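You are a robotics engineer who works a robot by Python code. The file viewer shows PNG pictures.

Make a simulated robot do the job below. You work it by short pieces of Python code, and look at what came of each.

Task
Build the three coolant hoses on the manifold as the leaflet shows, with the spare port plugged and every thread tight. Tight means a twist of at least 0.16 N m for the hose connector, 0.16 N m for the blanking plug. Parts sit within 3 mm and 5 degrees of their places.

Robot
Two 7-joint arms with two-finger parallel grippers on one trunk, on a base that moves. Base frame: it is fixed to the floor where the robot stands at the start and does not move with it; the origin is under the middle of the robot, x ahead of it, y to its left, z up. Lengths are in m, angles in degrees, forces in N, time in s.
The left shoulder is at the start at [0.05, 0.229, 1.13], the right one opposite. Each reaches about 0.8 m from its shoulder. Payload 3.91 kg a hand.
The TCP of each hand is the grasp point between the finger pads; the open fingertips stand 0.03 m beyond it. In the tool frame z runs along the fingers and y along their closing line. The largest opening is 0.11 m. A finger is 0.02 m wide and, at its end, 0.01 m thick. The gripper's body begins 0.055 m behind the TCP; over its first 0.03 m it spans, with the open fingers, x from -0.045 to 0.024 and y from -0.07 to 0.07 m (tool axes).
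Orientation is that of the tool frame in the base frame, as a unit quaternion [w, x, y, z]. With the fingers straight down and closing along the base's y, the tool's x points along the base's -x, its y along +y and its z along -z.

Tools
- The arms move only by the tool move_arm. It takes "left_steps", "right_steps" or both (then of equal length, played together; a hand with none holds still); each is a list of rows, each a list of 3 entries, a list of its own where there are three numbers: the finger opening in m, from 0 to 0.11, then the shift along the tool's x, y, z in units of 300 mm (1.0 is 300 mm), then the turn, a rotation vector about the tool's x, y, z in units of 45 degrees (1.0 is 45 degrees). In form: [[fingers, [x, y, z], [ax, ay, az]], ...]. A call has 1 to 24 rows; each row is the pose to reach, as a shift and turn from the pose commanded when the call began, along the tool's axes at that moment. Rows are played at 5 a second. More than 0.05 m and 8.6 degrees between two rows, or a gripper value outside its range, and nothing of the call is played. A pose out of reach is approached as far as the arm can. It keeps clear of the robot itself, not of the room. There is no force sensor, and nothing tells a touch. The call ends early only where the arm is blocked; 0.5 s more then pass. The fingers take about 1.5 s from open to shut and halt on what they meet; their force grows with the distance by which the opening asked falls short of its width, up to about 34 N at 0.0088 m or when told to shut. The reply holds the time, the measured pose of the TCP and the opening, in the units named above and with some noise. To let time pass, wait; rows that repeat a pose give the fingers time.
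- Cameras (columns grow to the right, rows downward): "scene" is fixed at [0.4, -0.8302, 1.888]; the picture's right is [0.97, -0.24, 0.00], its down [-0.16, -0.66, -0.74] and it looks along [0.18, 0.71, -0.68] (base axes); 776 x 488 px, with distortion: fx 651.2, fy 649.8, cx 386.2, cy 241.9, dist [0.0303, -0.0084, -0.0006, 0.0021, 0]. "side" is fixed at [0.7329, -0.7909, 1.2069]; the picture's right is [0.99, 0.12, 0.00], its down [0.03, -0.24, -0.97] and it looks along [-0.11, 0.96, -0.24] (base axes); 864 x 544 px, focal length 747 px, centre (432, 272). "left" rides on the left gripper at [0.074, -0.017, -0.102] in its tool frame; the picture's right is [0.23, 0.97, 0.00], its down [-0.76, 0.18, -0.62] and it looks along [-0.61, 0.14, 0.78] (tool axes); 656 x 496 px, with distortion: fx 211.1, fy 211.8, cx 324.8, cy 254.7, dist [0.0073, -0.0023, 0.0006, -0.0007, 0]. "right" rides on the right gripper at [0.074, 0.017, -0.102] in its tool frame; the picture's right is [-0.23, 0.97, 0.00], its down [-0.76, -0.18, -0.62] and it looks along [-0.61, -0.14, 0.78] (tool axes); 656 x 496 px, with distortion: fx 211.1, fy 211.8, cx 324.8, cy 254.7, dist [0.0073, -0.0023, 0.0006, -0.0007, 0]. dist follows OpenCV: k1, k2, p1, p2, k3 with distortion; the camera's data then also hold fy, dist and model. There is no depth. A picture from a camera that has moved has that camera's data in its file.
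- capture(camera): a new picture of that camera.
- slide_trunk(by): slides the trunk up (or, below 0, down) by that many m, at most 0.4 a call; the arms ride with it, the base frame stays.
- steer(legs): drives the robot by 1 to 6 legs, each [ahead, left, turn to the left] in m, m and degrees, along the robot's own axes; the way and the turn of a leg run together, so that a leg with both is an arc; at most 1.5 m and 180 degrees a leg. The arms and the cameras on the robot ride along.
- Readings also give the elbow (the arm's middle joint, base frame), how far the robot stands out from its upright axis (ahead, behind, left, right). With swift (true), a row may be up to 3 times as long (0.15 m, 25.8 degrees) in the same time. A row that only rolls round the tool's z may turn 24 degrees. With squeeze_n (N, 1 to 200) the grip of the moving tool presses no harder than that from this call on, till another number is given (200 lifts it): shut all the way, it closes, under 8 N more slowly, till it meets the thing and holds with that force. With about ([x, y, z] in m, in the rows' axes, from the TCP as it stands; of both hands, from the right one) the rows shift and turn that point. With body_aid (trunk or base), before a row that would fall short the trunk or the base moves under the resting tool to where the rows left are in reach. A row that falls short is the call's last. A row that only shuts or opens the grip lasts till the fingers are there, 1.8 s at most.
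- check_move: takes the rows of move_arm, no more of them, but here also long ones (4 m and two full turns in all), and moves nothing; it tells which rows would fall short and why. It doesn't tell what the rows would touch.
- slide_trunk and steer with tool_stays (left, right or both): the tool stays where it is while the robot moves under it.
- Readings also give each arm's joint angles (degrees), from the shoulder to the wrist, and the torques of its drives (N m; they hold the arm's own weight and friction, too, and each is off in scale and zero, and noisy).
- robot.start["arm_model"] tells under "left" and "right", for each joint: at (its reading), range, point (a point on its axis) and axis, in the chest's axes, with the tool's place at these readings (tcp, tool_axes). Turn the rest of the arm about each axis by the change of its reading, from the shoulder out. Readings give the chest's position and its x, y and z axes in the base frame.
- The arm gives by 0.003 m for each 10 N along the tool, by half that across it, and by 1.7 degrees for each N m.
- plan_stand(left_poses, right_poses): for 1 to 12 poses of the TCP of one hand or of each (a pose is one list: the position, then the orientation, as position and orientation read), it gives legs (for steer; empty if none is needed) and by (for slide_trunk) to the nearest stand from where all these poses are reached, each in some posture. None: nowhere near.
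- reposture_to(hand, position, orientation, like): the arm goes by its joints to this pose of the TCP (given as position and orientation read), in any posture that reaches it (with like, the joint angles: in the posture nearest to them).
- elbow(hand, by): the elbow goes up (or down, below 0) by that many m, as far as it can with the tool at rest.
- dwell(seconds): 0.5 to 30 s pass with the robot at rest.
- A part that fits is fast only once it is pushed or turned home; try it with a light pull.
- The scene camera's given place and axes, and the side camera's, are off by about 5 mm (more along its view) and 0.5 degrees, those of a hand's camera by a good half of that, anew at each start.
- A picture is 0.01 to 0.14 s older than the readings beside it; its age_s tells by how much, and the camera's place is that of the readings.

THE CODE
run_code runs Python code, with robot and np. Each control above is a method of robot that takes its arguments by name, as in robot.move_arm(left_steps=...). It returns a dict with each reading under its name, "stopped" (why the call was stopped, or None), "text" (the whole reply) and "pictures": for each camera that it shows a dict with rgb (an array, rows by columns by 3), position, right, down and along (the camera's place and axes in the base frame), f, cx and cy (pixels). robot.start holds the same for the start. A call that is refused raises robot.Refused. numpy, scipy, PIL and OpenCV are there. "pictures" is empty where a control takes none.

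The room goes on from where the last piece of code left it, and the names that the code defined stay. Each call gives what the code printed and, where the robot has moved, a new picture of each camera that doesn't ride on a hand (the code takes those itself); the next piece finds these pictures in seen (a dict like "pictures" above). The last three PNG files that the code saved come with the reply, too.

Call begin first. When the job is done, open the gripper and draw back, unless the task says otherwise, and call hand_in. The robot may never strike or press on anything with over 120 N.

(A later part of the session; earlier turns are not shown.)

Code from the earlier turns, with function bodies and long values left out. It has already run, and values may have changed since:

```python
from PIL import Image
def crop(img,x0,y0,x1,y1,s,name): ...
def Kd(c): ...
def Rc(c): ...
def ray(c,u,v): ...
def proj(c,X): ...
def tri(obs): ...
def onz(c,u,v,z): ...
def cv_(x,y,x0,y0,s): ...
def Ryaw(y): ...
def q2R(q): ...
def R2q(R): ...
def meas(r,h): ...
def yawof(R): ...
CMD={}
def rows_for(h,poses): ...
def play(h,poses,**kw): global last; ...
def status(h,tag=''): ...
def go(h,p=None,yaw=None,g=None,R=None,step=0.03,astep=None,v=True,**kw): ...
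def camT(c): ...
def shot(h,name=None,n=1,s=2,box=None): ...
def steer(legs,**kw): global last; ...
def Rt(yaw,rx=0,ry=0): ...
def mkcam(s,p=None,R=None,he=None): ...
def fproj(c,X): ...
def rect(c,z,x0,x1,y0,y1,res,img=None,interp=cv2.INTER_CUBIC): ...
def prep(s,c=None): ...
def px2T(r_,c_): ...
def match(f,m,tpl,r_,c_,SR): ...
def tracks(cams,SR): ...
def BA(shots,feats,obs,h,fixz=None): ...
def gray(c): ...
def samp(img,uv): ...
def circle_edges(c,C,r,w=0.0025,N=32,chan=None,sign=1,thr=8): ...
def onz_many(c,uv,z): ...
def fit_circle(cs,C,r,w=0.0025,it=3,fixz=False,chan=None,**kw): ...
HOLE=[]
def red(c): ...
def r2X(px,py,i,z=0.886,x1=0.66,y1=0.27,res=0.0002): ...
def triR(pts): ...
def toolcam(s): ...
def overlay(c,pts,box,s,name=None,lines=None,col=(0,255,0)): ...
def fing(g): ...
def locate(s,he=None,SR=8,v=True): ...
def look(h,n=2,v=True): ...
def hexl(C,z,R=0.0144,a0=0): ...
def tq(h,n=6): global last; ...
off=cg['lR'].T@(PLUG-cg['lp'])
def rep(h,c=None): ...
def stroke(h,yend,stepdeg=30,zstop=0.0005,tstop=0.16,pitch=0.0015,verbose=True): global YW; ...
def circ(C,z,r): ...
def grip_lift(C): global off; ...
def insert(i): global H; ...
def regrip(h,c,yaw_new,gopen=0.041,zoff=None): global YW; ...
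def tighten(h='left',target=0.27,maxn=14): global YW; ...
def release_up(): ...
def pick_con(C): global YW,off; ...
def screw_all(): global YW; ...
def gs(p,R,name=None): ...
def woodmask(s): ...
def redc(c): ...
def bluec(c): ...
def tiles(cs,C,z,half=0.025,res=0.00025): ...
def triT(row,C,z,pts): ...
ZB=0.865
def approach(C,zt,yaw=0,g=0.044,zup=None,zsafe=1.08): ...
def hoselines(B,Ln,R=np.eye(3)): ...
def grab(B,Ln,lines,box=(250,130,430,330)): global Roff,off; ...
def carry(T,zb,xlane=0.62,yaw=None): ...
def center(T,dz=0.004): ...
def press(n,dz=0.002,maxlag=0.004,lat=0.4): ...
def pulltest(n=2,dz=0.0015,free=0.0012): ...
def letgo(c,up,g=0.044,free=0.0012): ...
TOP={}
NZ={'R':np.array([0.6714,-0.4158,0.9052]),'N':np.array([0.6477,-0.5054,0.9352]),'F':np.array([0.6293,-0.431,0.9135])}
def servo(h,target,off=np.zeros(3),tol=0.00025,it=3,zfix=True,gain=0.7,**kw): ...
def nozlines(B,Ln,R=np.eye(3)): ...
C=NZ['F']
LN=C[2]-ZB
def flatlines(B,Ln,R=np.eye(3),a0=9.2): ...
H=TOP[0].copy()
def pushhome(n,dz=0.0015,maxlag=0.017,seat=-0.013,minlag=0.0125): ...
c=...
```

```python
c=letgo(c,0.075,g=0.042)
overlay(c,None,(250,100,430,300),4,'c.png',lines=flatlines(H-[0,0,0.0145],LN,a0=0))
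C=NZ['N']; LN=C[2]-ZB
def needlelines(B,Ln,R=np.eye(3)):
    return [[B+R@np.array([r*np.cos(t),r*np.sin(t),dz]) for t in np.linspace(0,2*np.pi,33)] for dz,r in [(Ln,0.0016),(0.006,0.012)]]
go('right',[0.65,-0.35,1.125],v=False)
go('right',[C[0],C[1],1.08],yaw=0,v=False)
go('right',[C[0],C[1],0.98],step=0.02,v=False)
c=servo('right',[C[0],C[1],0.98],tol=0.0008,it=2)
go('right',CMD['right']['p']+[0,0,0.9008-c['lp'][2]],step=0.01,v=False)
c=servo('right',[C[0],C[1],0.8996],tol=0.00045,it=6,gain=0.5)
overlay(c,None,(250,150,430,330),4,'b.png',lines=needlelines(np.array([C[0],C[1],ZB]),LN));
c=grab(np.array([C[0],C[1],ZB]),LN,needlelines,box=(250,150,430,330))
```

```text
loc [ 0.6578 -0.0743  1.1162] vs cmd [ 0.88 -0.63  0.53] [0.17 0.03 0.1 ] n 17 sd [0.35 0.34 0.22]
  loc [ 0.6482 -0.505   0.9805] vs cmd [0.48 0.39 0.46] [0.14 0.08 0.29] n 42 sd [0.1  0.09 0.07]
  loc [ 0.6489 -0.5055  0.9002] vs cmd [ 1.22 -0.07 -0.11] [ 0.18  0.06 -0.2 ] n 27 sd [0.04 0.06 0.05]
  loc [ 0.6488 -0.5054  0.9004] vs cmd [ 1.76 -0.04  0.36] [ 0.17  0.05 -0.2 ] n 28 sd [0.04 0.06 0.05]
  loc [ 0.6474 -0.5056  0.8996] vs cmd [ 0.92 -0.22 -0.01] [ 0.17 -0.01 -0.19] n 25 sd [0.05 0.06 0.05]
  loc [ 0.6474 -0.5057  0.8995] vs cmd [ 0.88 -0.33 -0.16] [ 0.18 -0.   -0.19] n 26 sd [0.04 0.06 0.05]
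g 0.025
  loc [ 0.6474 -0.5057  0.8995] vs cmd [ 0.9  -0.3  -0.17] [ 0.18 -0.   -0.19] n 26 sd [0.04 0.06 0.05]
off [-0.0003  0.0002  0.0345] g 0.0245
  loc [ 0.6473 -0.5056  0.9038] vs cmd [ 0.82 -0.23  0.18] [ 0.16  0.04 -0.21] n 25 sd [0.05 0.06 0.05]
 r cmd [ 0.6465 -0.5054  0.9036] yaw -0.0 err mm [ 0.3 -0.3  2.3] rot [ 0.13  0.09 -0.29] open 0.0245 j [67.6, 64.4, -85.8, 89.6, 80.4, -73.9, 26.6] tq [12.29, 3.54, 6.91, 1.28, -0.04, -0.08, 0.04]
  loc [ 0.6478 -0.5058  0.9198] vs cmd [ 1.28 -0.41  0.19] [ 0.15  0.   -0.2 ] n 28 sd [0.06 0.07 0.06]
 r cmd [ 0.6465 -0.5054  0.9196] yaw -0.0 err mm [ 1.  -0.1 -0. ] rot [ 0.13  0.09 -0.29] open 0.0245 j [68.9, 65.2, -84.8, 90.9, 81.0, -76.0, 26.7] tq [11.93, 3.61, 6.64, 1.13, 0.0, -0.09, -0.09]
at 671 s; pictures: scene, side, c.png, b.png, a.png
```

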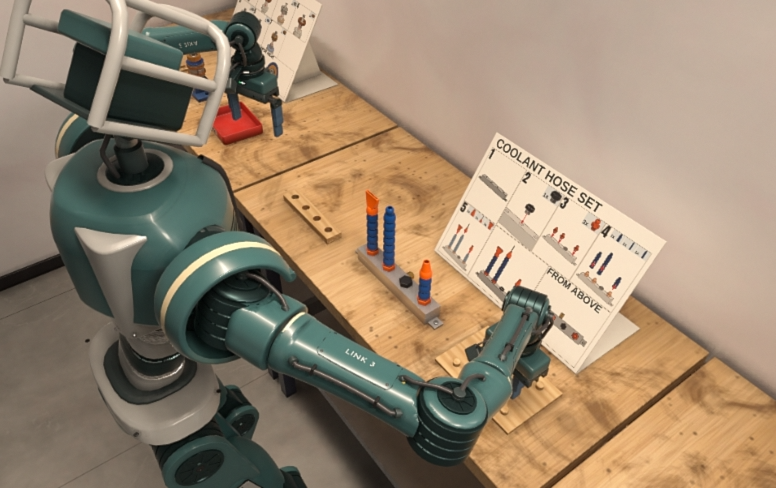

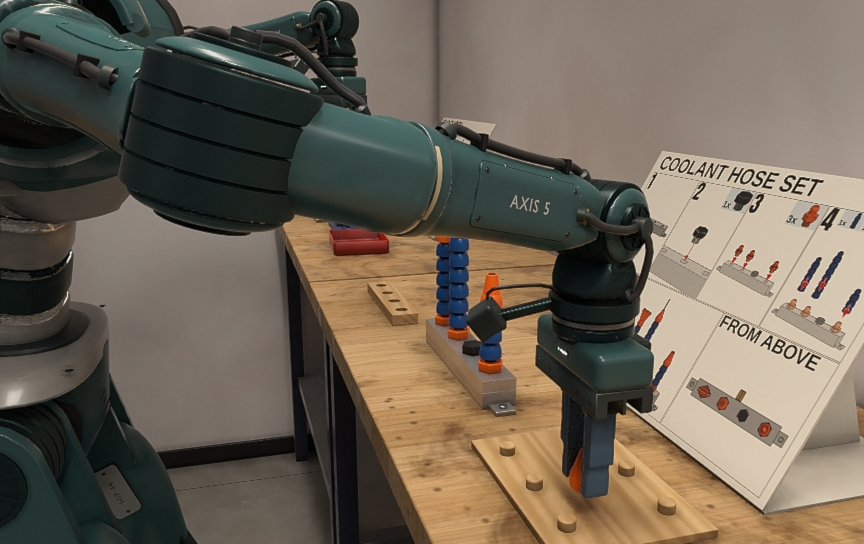

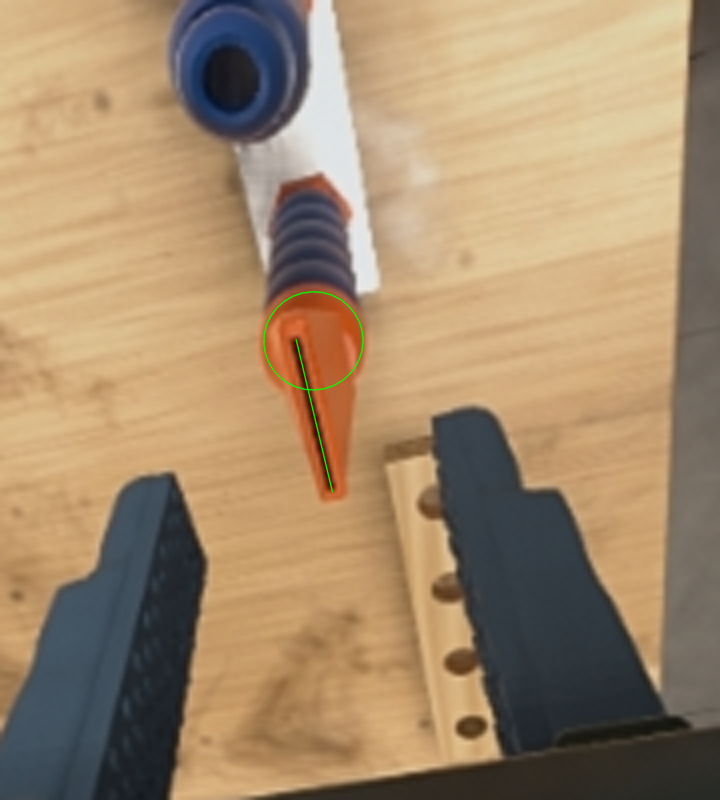

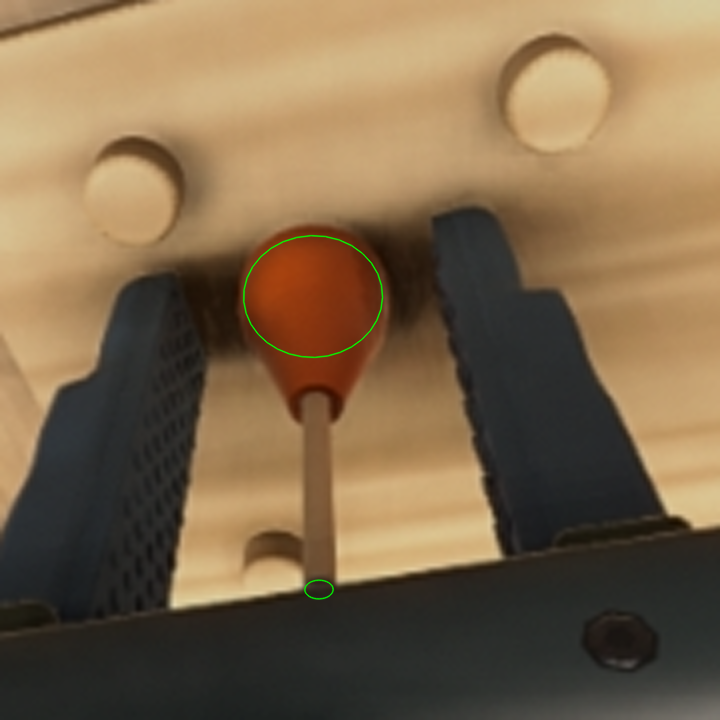

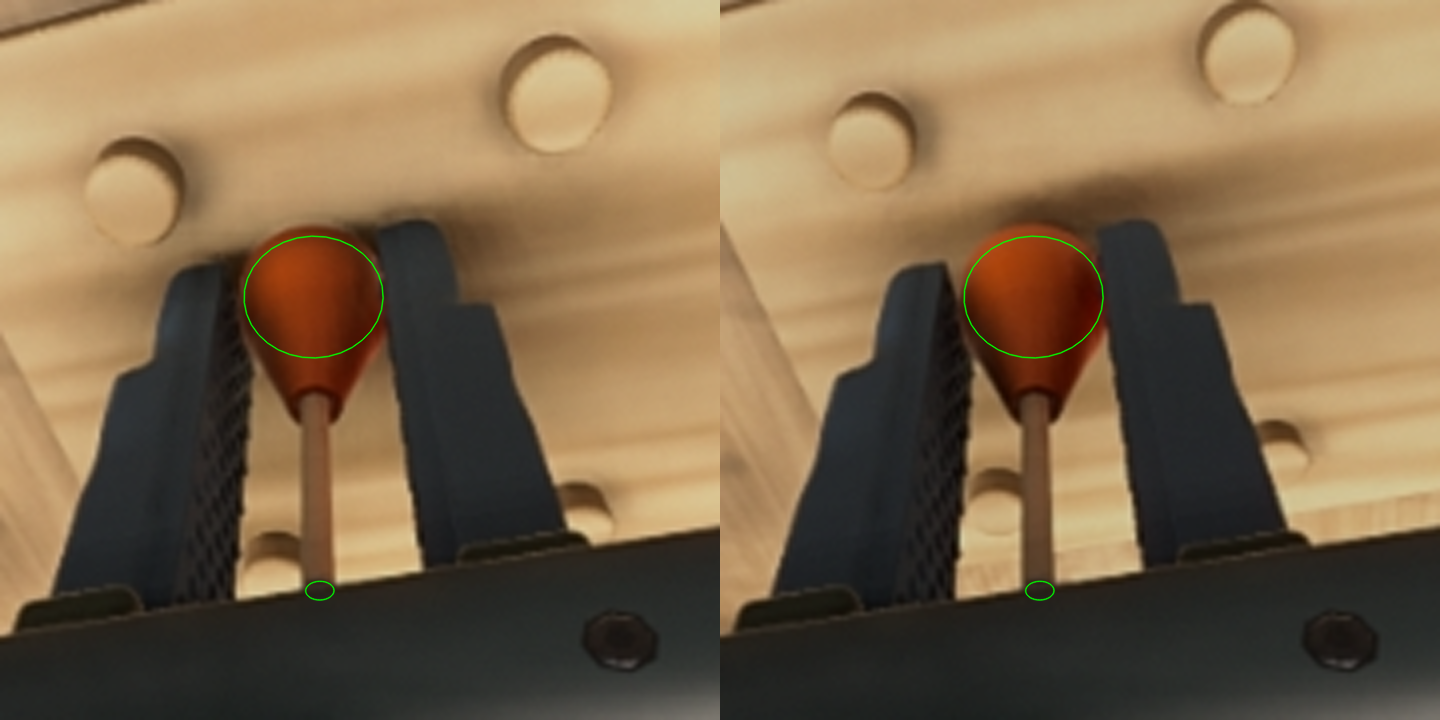

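```python
off[1]=0.0
H=TOP[1].copy()
carry(H,1.08,xlane=0.65,yaw=75)
c=center(H,dz=0.002)
c=press(11,maxlag=0.0035)
for k in range(14):
    go('right',CMD['right']['p']+[0,0,-0.0008],v=False); c=rep('right')
    if (c['lp']+c['lR']@off-H)[2]<-0.0115 or (c['lp']-c['cp'])[2]>0.013: break
robot.dwell(seconds=1); c=rep('right')
overlay(c,None,(250,130,430,330),4,'a.png',lines=needlelines(c['lp']+c['lR']@off,LN,c['lR']@Roff))
s=shot('side','b.png',n=3,s=7,box=(400,130,520,280))
```

```text
loc [ 0.6581 -0.1324  1.0988] vs cmd [0.98 0.95 1.  ] [-0.01 -0.19  0.01] n 29 sd [0.32 0.29 0.18]
  loc [ 0.6575 -0.1337  1.0989] vs cmd [1.03 0.41 1.7 ] [ 0.09 -0.23  0.01] n 28 sd [0.32 0.29 0.18]
  loc [ 0.6573 -0.1334  1.0979] vs cmd [1.21 0.69 1.34] [ 0.05 -0.2   0.02] n 29 sd [0.32 0.28 0.18]
  yaw 75 part-H [-0.27 -0.64 -0.23] lag [ 0.7 -0.1  1. ] rot [ 0.11 -0.24  0.03] n 29 g 0.0245 tq [15.03, 0.23, 6.8, 0.89, -0.12, 0.11, 0.0] j7 -3.5
  yaw 75 part-H [-0.74 -0.58 -1.45] lag [ 0.  -0.3  1.8] rot [ 0.08 -0.34  0.03] n 28 g 0.0245 tq [14.82, 0.42, 6.41, 0.79, -0.18, 0.08, 0.01] j7 -3.5
  yaw 75 part-H [-0.15  0.02 -4.25] lag [0.7 0.3 1. ] rot [ 0.06 -0.28  0.05] n 28 g 0.0245 tq [15.26, 0.72, 7.2, 0.86, -0.08, 0.07, 0.04] j7 -3.6
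  yaw 75 part-H [-0.12 -0.21 -5.4 ] lag [0.6 0.1 1.9] rot [ 0.08 -0.28  0.03] n 26 g 0.0245 tq [14.57, 0.13, 6.47, 0.46, -0.16, 0.1, 0.05] j7 -3.6
  yaw 75 part-H [-0.38  0.09 -6.39] lag [0.3 0.4 2.9] rot [ 0.05 -0.37  0.04] n 28 g 0.0245 tq [13.86, 0.73, 6.25, 1.06, -0.1, 0.01, 0.07] j7 -3.6
  yaw 75 part-H [-0.29  0.05 -7.3 ] lag [0.4 0.3 4. ] rot [ 0.11 -0.43  0.04] n 29 g 0.0245 tq [12.39, 0.23, 4.92, 0.64, -0.13, 0.15, 0.06] j7 -3.6
  yaw 75 part-H [-0.2   0.05 -7.39] lag [0.5 0.3 4.7] rot [ 0.11 -0.44  0.05] n 29 g 0.0245 tq [12.8, 0.18, 5.05, 0.74, -0.02, 0.08, 0.0] j7 -3.5
  yaw 75 part-H [-0.27 -0.18 -7.47] lag [0.4 0.  5.4] rot [ 0.19 -0.49  0.04] n 29 g 0.0245 tq [11.75, -0.04, 4.45, 0.67, -0.15, 0.22, 0.02] j7 -3.5
  yaw 75 part-H [-0.05 -0.15 -7.87] lag [0.6 0.1 5.8] rot [ 0.21 -0.51  0.02] n 28 g 0.0245 tq [11.05, -0.2, 4.02, 0.8, -0.09, 0.2, 0.03] j7 -3.5
  yaw 75 part-H [-0.03 -0.15 -7.92] lag [0.6 0.1 6.5] rot [ 0.21 -0.52  0.02] n 28 g 0.0245 tq [11.52, -0.02, 4.26, 0.6, -0.03, 0.15, 0.0] j7 -3.5
  yaw 75 part-H [-0.32  0.24 -8.65] lag [0.2 0.5 6.6] rot [ 0.12 -0.6   0.02] n 29 g 0.0245 tq [10.97, -0.23, 3.56, 1.03, -0.04, 0.13, -0.01] j7 -3.5
  yaw 75 part-H [-0.27  0.06 -8.94] lag [0.3 0.3 7.1] rot [ 0.12 -0.58  0.03] n 28 g 0.0245 tq [10.01, 0.14, 3.24, 0.84, -0.05, 0.06, 0.05] j7 -3.5
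  yaw 75 part-H [-0.1   0.19 -9.3 ] lag [0.5 0.4 7.6] rot [ 0.16 -0.6   0.01] n 28 g 0.0245 tq [10.15, -0.52, 2.41, 0.51, -0.09, 0.01, -0.02] j7 -3.5
  yaw 75 part-H [-0.32 -0.   -9.37] lag [0.2 0.2 8.3] rot [ 0.18 -0.73 -0.02] n 28 g 0.0245 tq [9.12, -0.02, 2.75, 0.75, 0.32, -0.2, -0.03] j7 -3.3
  yaw 75 part-H [-0.11  0.09 -9.76] lag [0.6 0.2 8.7] rot [ 0.28 -0.39 -0.03] n 28 g 0.0245 tq [9.08, -0.63, 2.2, 0.1, 0.01, -0.03, 0.0] j7 -3.6
  yaw 75 part-H [-0.19  0.08 -9.72] lag [0.5 0.2 9.5] rot [ 0.27 -0.38 -0.01] n 28 g 0.0245 tq [9.09, -0.08, 2.06, 0.67, -0.02, 0.01, 0.01] j7 -3.6
  yaw 75 part-H [-0.14  0.1  -9.93] lag [ 0.5  0.2 10.1] rot [ 0.31 -0.45 -0.02] n 27 g 0.0245 tq [8.03, -0.94, 1.67, 0.33, -0.06, 0.1, -0.04] j7 -3.6
  yaw 75 part-H [  0.4    0.09 -13.58] lag [1.2 0.3 7.3] rot [ 0.2  -0.22 -0.02] n 29 g 0.0245 tq [10.09, 0.04, 2.65, 0.87, -0.08, 0.23, 0.02] j7 -3.7
  yaw 75 part-H [  0.4    0.05 -13.81] lag [1.2 0.3 7. ] rot [ 0.2  -0.21 -0.01] n 29 g 0.0245 tq [10.09, 0.04, 2.65, 0.87, -0.08, 0.23, 0.02] j7 -3.7
at 689 s; pictures: scene, side, a.png, b.png
```

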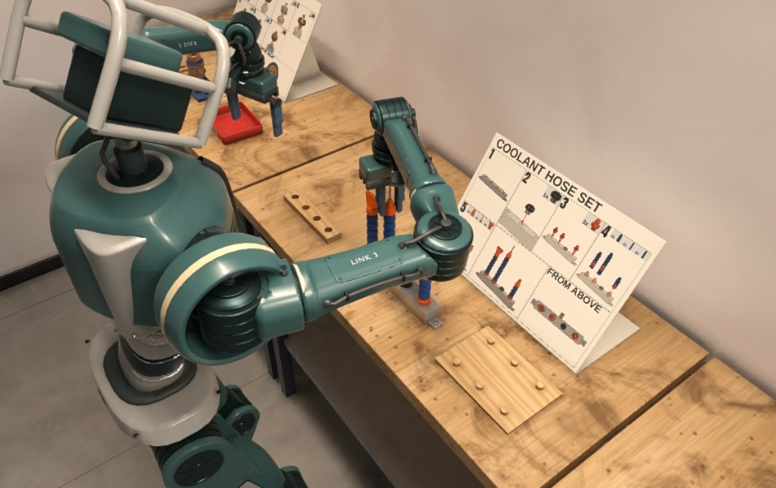

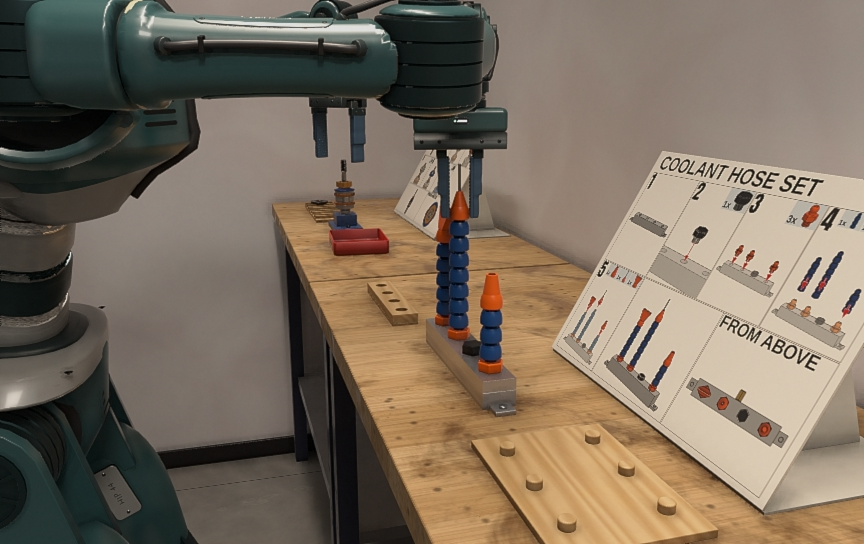

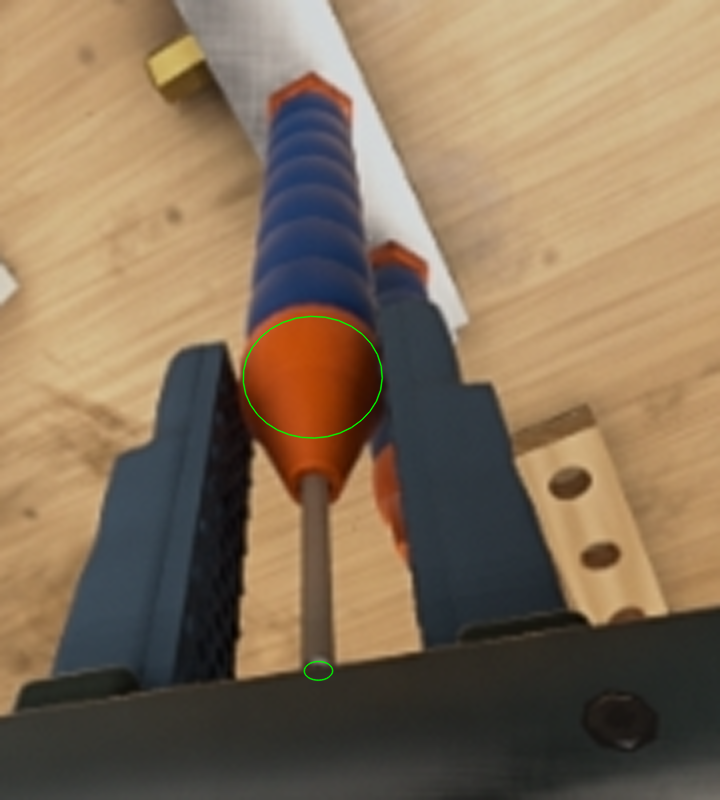

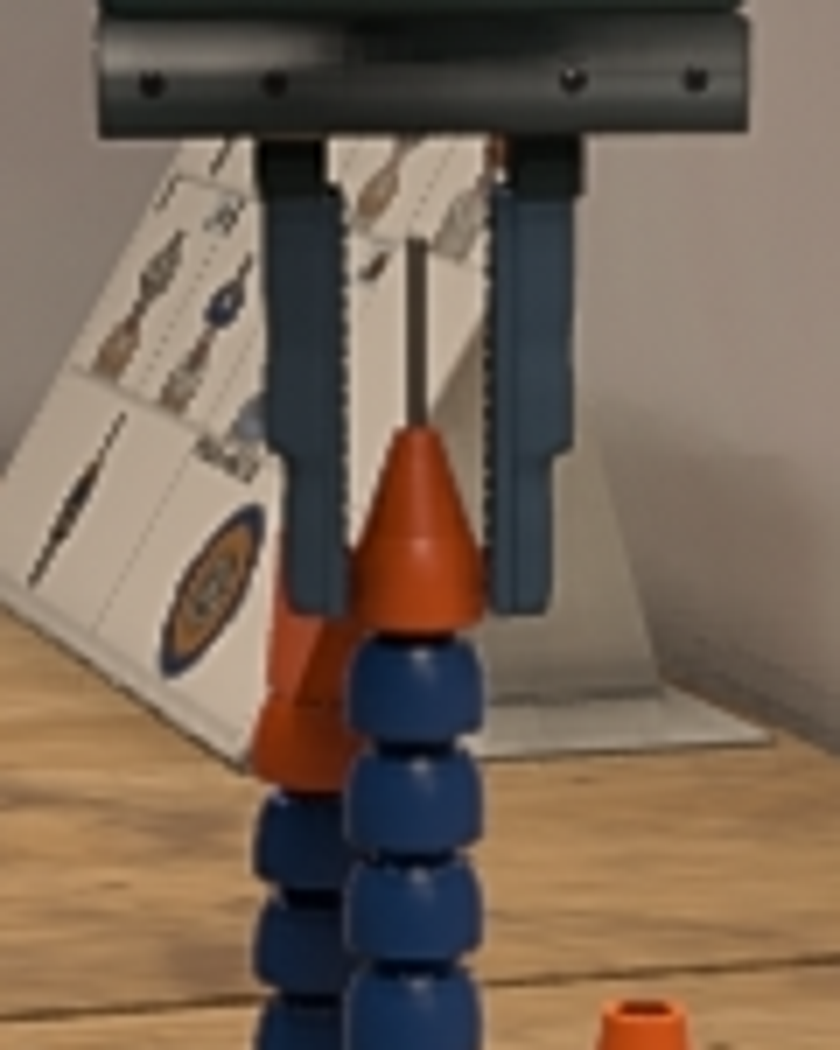

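```python
c=pushhome(12,dz=0.0009,minlag=0.0135)
c=pulltest(2)
overlay(c,None,(250,130,430,330),4,'a.png',lines=needlelines(c['lp']+c['lR']@off,LN,c['lR']@Roff))
s=shot('side','b.png',n=3,s=7,box=(400,130,520,280))
```

```text
yaw 75 part-H [  0.44   0.08 -13.9 ] lag [1.2 0.3 7.9] rot [ 0.19 -0.21 -0.02] n 29 g 0.0245 tq [9.49, -0.89, 2.8, 0.35, -0.23, 0.27, -0.02] j7 -3.7
  yaw 75 part-H [ -0.18   0.02 -13.97] lag [0.5 0.2 8.7] rot [ 0.22 -0.39 -0.01] n 28 g 0.0245 tq [8.78, -0.45, 2.0, 0.25, -0.23, 0.32, 0.0] j7 -3.7
  yaw 75 part-H [ -0.07   0.05 -14.14] lag [0.6 0.2 9.4] rot [ 0.24 -0.41 -0.01] n 28 g 0.0245 tq [8.98, -0.55, 2.13, 0.38, -0.16, 0.21, 0.07] j7 -3.7
  yaw 75 part-H [ -0.09   0.11 -14.1 ] lag [ 0.6  0.3 10.4] rot [ 0.23 -0.41 -0.01] n 28 g 0.0245 tq [7.68, -0.19, 1.63, 0.55, -0.22, 0.36, -0.04] j7 -3.7
  yaw 75 part-H [ -0.02   0.17 -14.14] lag [ 0.6  0.4 11.2] rot [ 0.23 -0.43 -0.01] n 28 g 0.0245 tq [7.03, -0.06, 1.11, 0.49, -0.21, 0.45, -0.02] j7 -3.7
  yaw 75 part-H [ -0.24   0.21 -14.19] lag [ 0.4  0.4 12.1] rot [ 0.25 -0.54 -0.05] n 28 g 0.0245 tq [6.71, -1.28, 0.21, 1.15, 0.14, 0.49, 0.06] j7 -3.6
  yaw 75 part-H [ -0.12   0.19 -14.24] lag [ 0.5  0.4 12.9] rot [ 0.25 -0.56 -0.04] n 28 g 0.0245 tq [5.67, -0.42, 0.23, 0.41, -0.04, 0.56, -0.08] j7 -3.6
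  yaw 75 part-H [ -0.06   0.26 -14.21] lag [ 0.5  0.4 13.8] rot [ 0.27 -0.55 -0.03] n 28 g 0.0245 tq [5.98, -0.4, -0.08, 0.5, 0.04, 0.41, -0.02] j7 -3.7
  yaw 75 part-H [  0.07  -0.21 -14.16] lag [1.  0.  1.3] rot [ 0.16 -0.07  0.  ] n 28 g 0.0245 tq [14.37, -0.41, 6.51, 0.4, -0.17, 0.02, 0.02] j7 -3.7
  yaw 75 part-H [  0.05  -0.27 -14.12] lag [ 1.  -0.  -0.2] rot [0.11 0.01 0.  ] n 28 g 0.0245 tq [16.85, 0.01, 8.04, 0.76, -0.02, -0.1, 0.0] j7 -3.7
  yaw 75 part-H [ -0.33   0.05 -14.1 ] lag [ 0.6  0.4 -1.7] rot [ 0.01  0.06 -0.02] n 28 g 0.0245 tq [19.01, -0.09, 9.63, 0.51, 0.07, -0.06, -0.07] j7 -3.6
rose by 0.06 mm
at 694 s; pictures: scene, side, a.png, b.png
```

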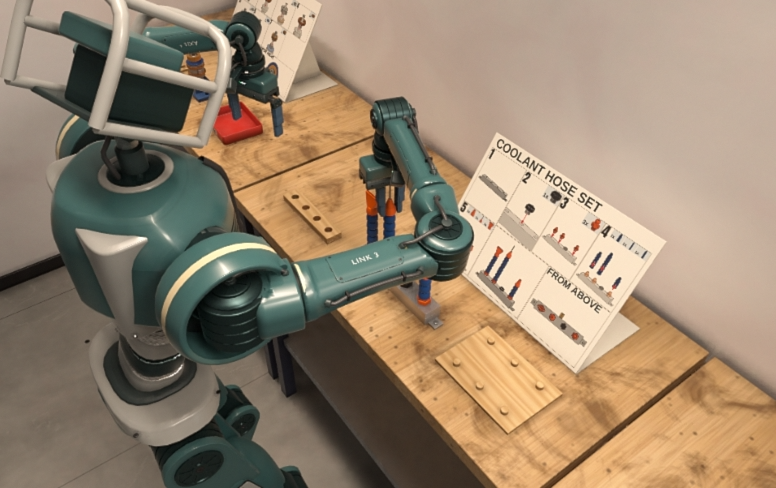

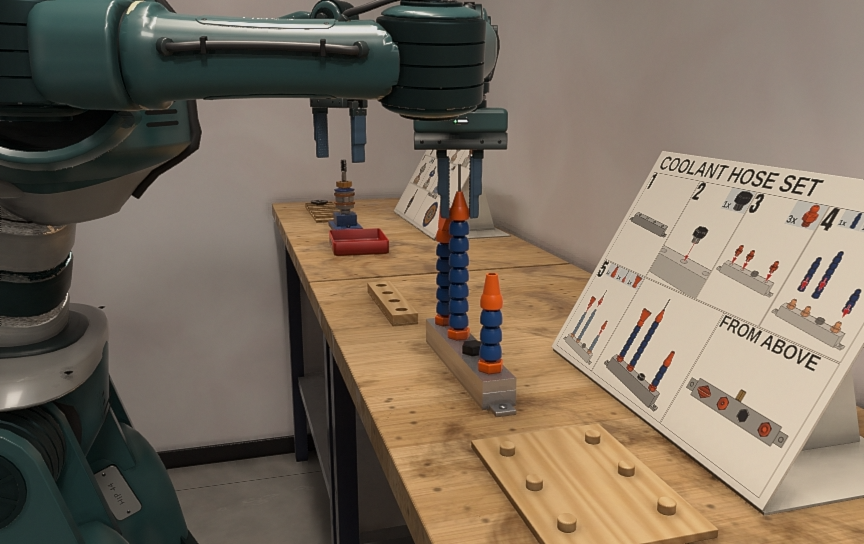

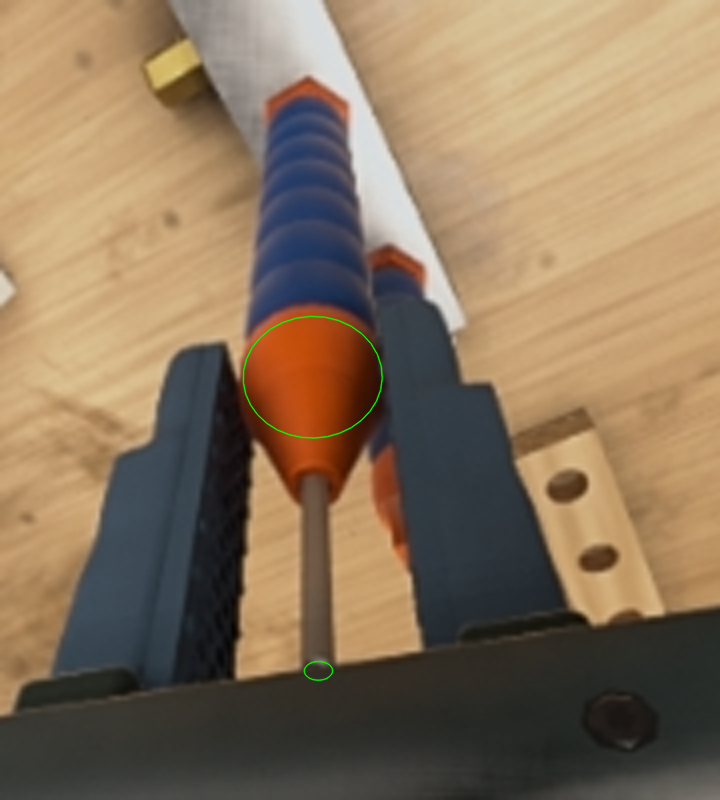

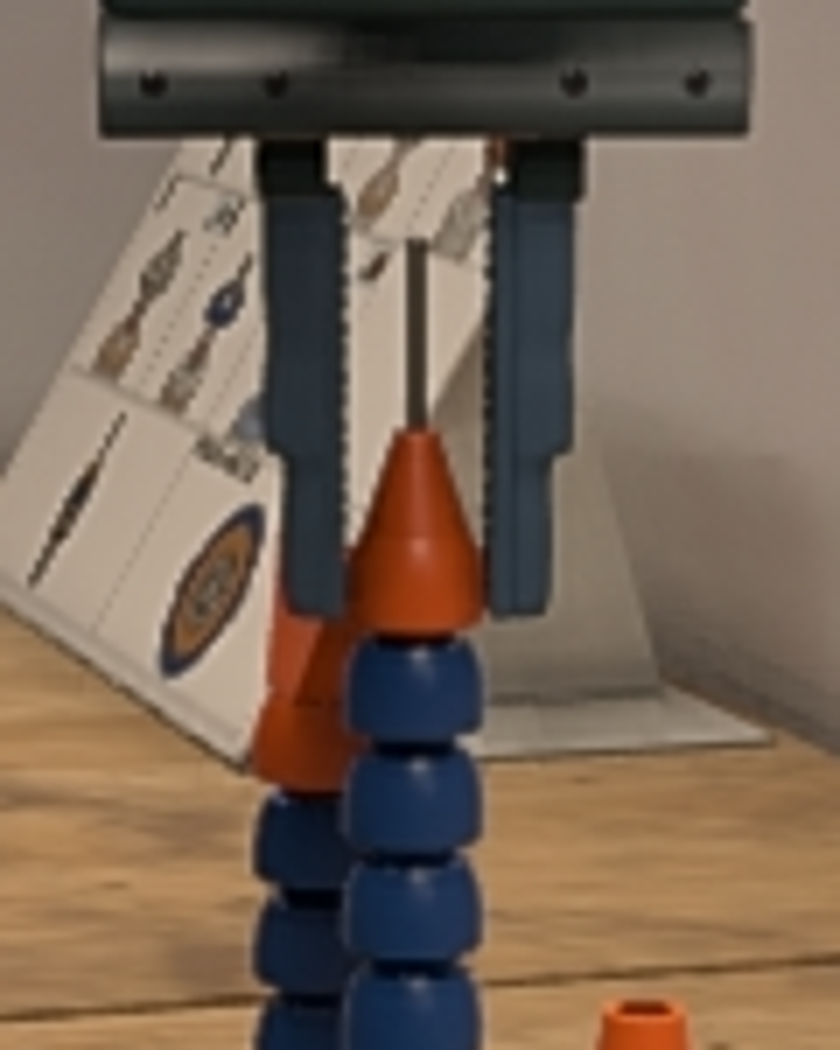

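```python
c=letgo(c,0.092,g=0.044)
W=[c]
go('right',[0.657,-0.20,1.175],yaw=40,v=False); W.append(look('right'))
go('right',[0.66,-0.13,1.175],yaw=0,v=False); W.append(look('right'))
go('right',[0.66,-0.05,1.175],yaw=0,v=False); W.append(look('right'))
go('right',[0.62,-0.13,1.175],yaw=0,v=False); W.append(look('right'))
ftop=TOP[0]+[0,0,-0.0145+0.0485]; ntop=TOP[1]+[0,0,-0.0142+0.0702]; rtop=TOP[3]+[0,0,-0.0147+0.0402]
Image.fromarray(np.vstack([tiles(W,x,x[2]) for x in (ftop,ntop,rtop)])).save('a.png')
go('right',[0.50,-0.16,1.15],yaw=0,g=0.11)
go('right',[0.53,-0.16,1.08],R=Rt(0,0,-25))
c=shot('right','b.png',n=3)
```

```text
loc [ 0.6558 -0.1337  1.1746] vs cmd [-0.34  0.3   2.07] [ 0.07 -0.16  0.  ] n 38 sd [0.38 0.33 0.2 ]
  loc [ 0.6579 -0.2007  1.1773] vs cmd [ 0.94 -0.72  2.26] [-0.17  0.08 -0.07] n 64 sd [0.35 0.29 0.14]
  loc [ 0.6604 -0.1294  1.1761] vs cmd [0.36 0.64 1.05] [ 0.01 -0.02 -0.1 ] n 53 sd [0.34 0.31 0.16]
  loc [ 0.6601 -0.0507  1.1774] vs cmd [ 0.15 -0.68  2.43] [ 0.02 -0.09  0.08] n 39 sd [0.39 0.35 0.25]
  loc [ 0.6173 -0.1307  1.1775] vs cmd [-2.65 -0.72  2.47] [ 0.22 -0.34  0.11] n 46 sd [0.38 0.34 0.19]
 r cmd [ 0.5  -0.16  1.15] yaw 0.0 err mm [0.3 0.8 0.6] rot [ 0.09 -0.13  0.07] open 0.1101 j [104.8, 25.1, -82.8, 120.5, 108.3, -94.5, 97.1] tq [11.52, -0.09, 6.48, -1.06, -0.05, 0.03, 0.04]
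 r cmd [ 0.53 -0.16  1.08] yaw 0.0 err mm [ 0.6  0.4 -1.4] rot [-0.2  -0.03 -0.14] open 0.1101 j [102.1, 22.8, -96.6, 132.6, 73.5, -89.9, 110.7] tq [11.01, 0.87, 5.64, -0.77, -0.58, -0.07, -0.03]
at 705 s; pictures: scene, side, a.png, b.png
```

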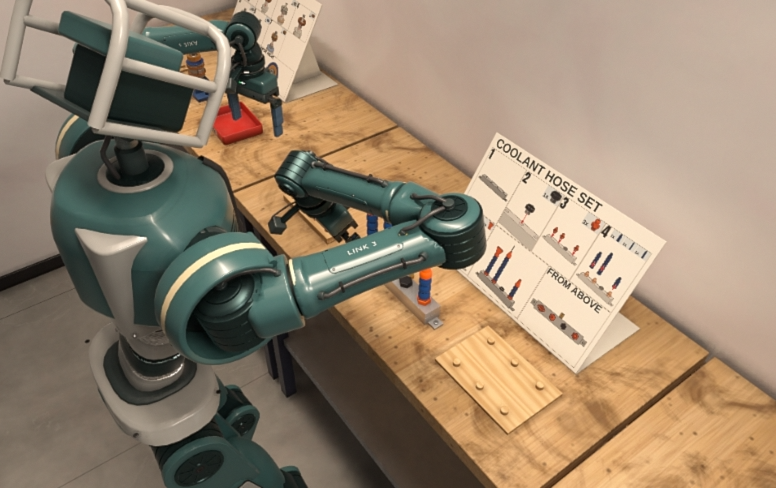

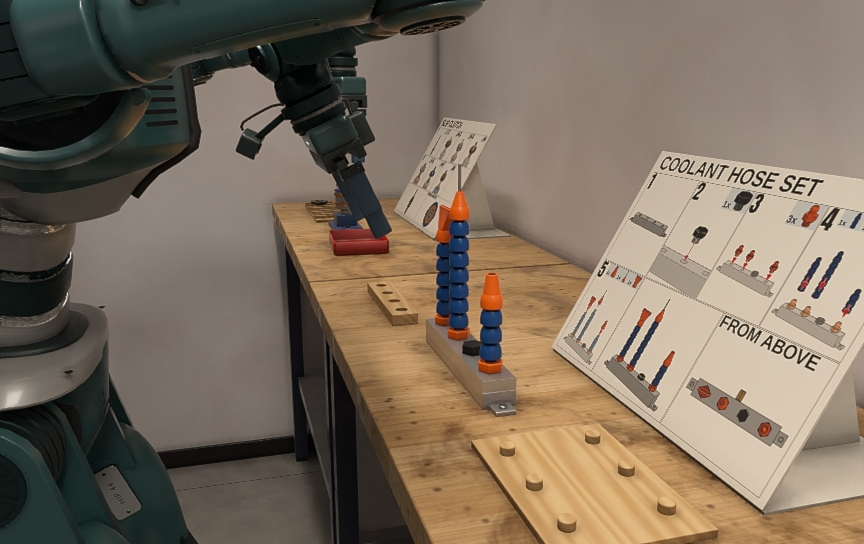

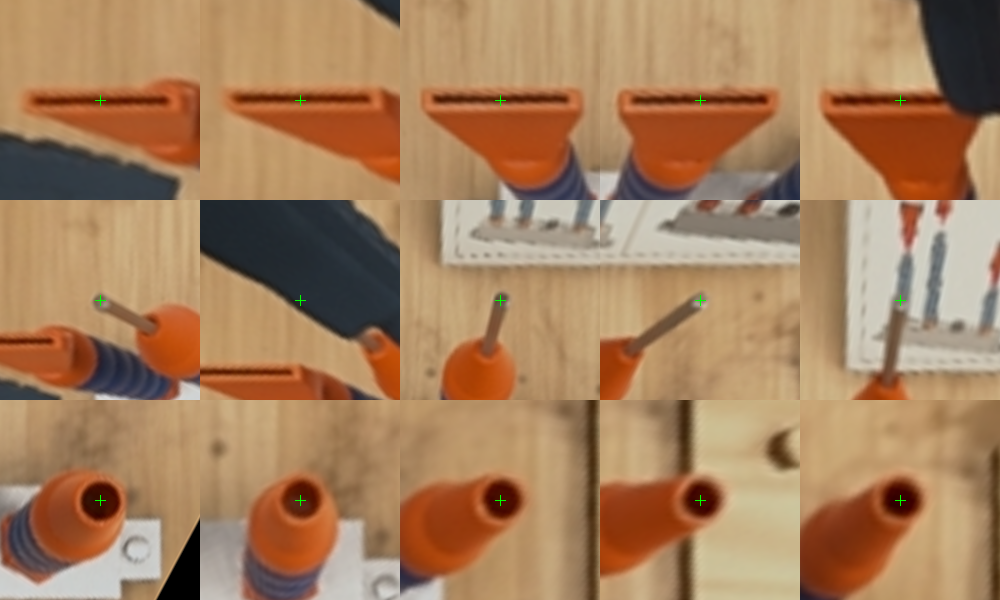

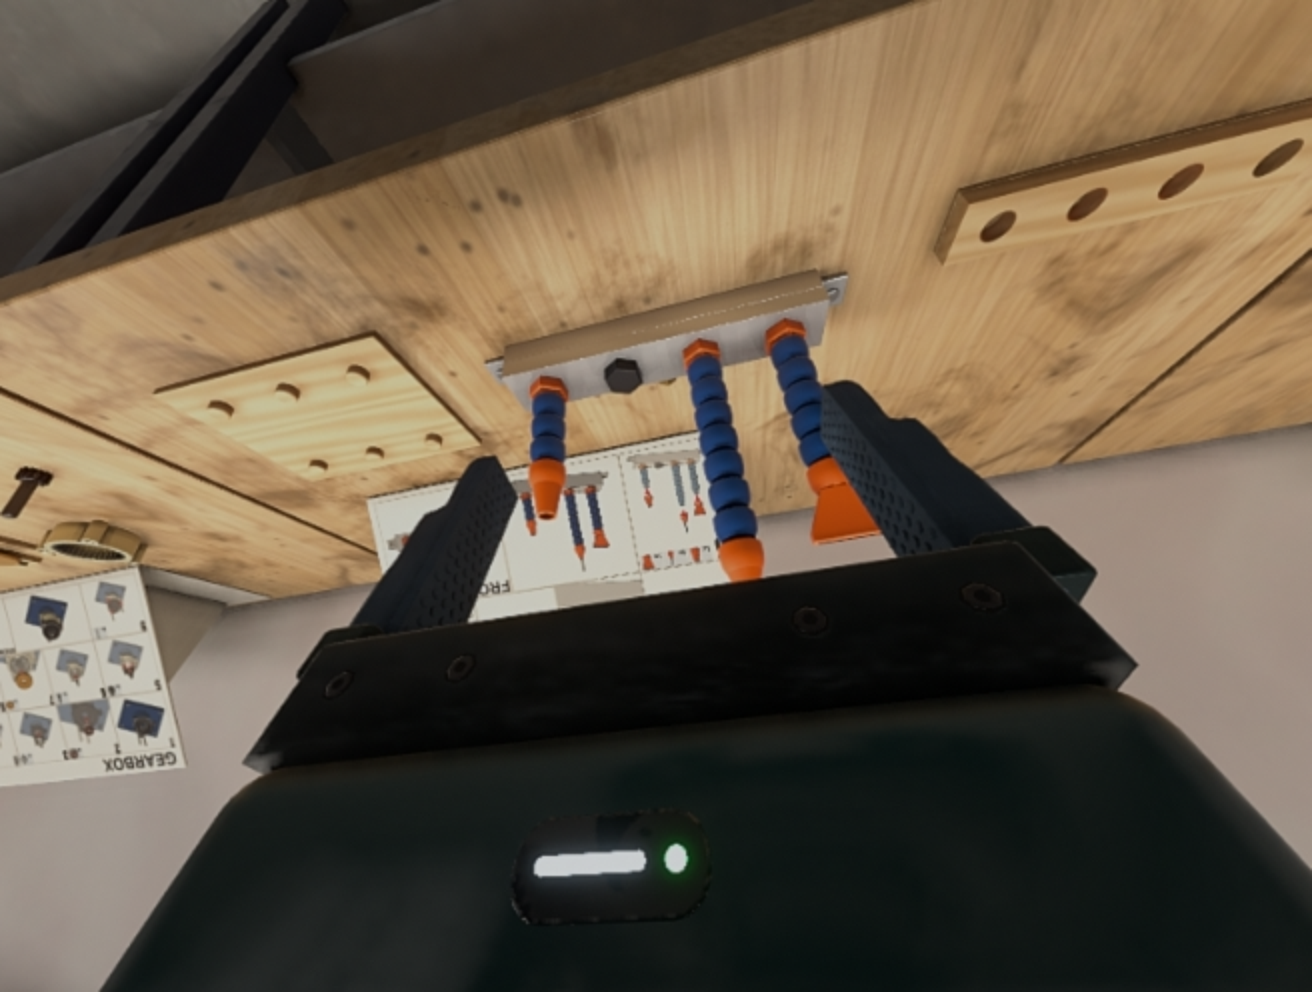

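```python
c=locate(c)
L_=[]
for i,a0 in ((0,-0.3),(1,-0.3),(2,2.6),(3,2.6)):
    Hc=np.array([0.6574,HOLE[i][1]+0.0006]); L_+=[hexl(Hc,0.8945,R=0.015,a0=a0)]
overlay(c,None,(250,140,420,215),8,'a.png',lines=L_)
go('right',[0.50,-0.20,1.15],R=Ryaw(0),v=False)
go('right',[0.48,-0.40,1.19],yaw=0,g=0.11)
robot.dwell(seconds=3)
s=shot('side','b.png',n=3,s=4,box=(390,150,570,430))
```

```text
loc [ 0.5298 -0.1599  1.0788] vs cmd [-0.19  0.09 -1.25] [-0.11  0.03 -0.05] n 49 sd [0.28 0.19 0.12]
 r cmd [ 0.48 -0.4   1.19] yaw 0.0 err mm [1.9 0.3 1.4] rot [-0.    0.   -0.04] open 0.1101 j [108.7, 74.5, -76.0, 131.2, 116.0, -109.9, 62.1] tq [7.18, -2.78, 4.94, -1.76, -0.08, -0.08, 0.04]
at 712 s; pictures: scene, side, a.png, b.png
```

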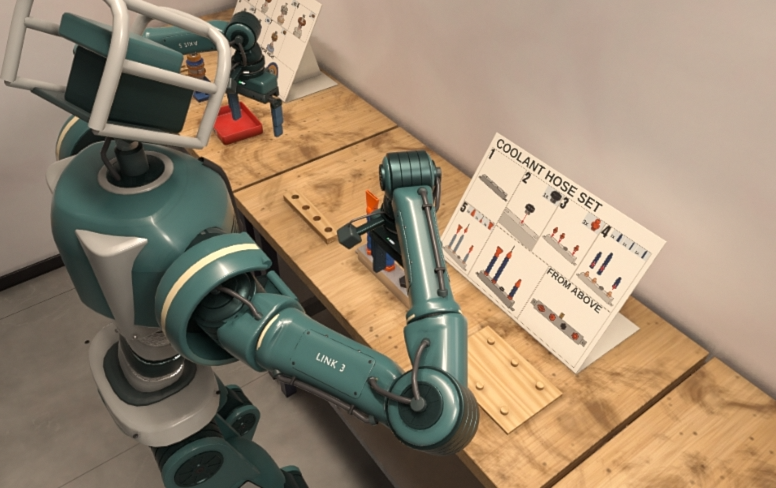

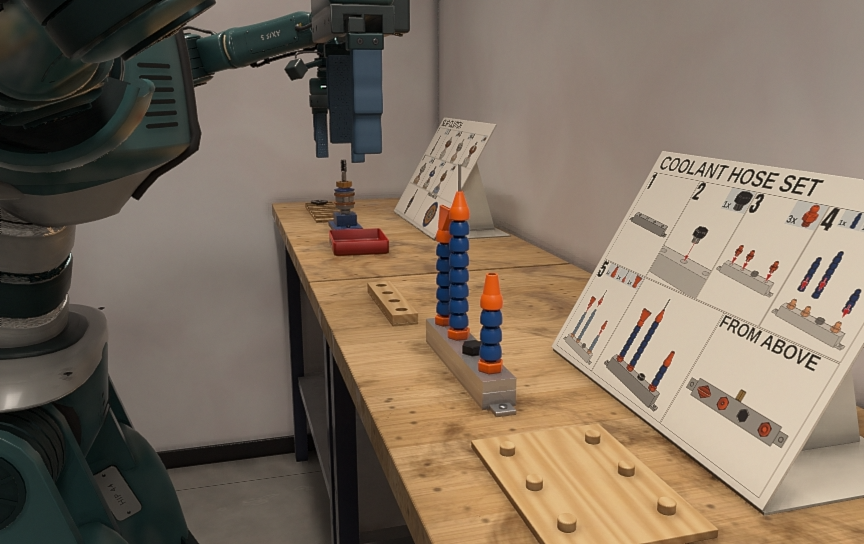

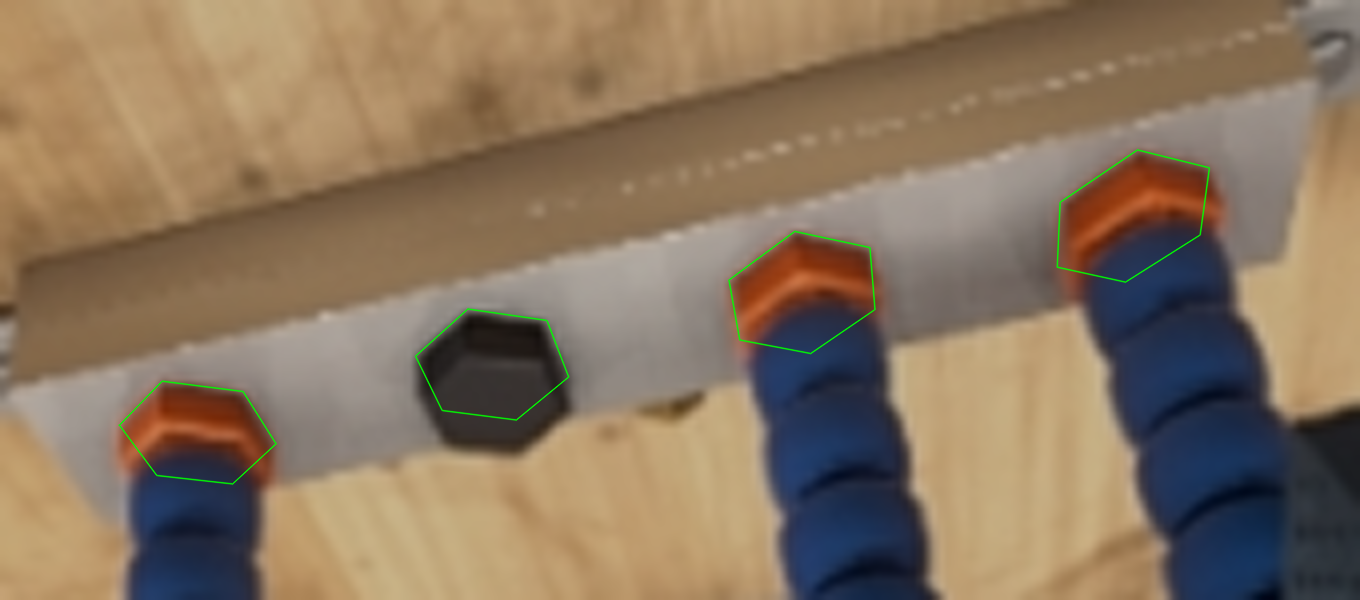

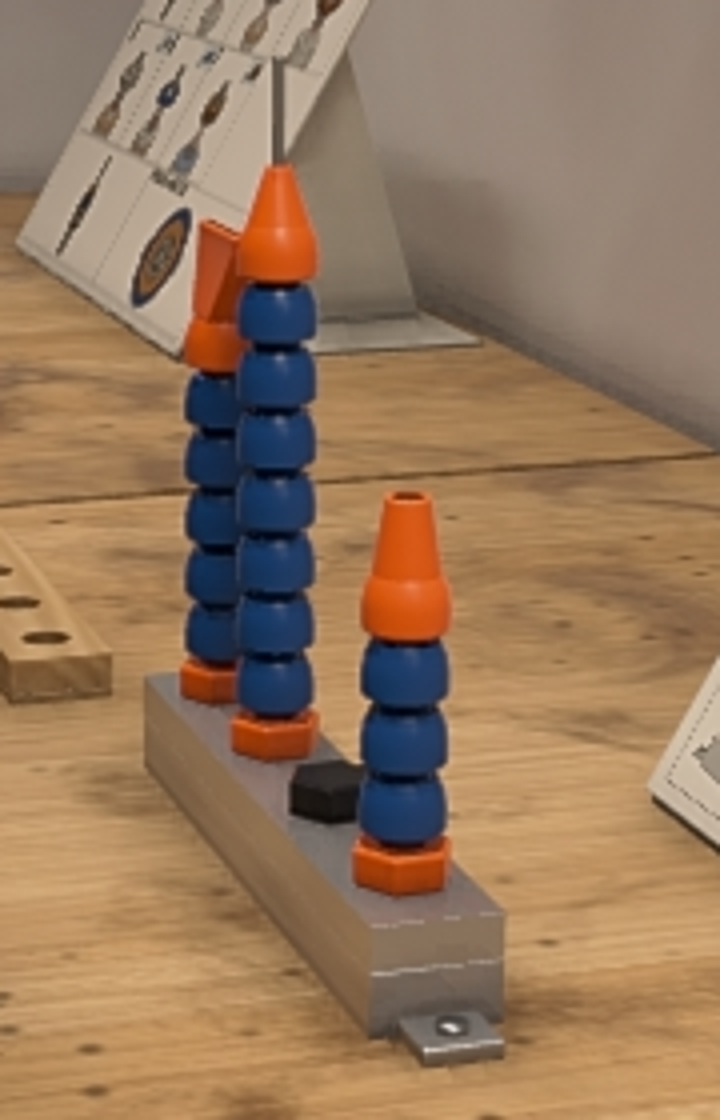

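Request:
hand_in()

```text
Handed in.
```

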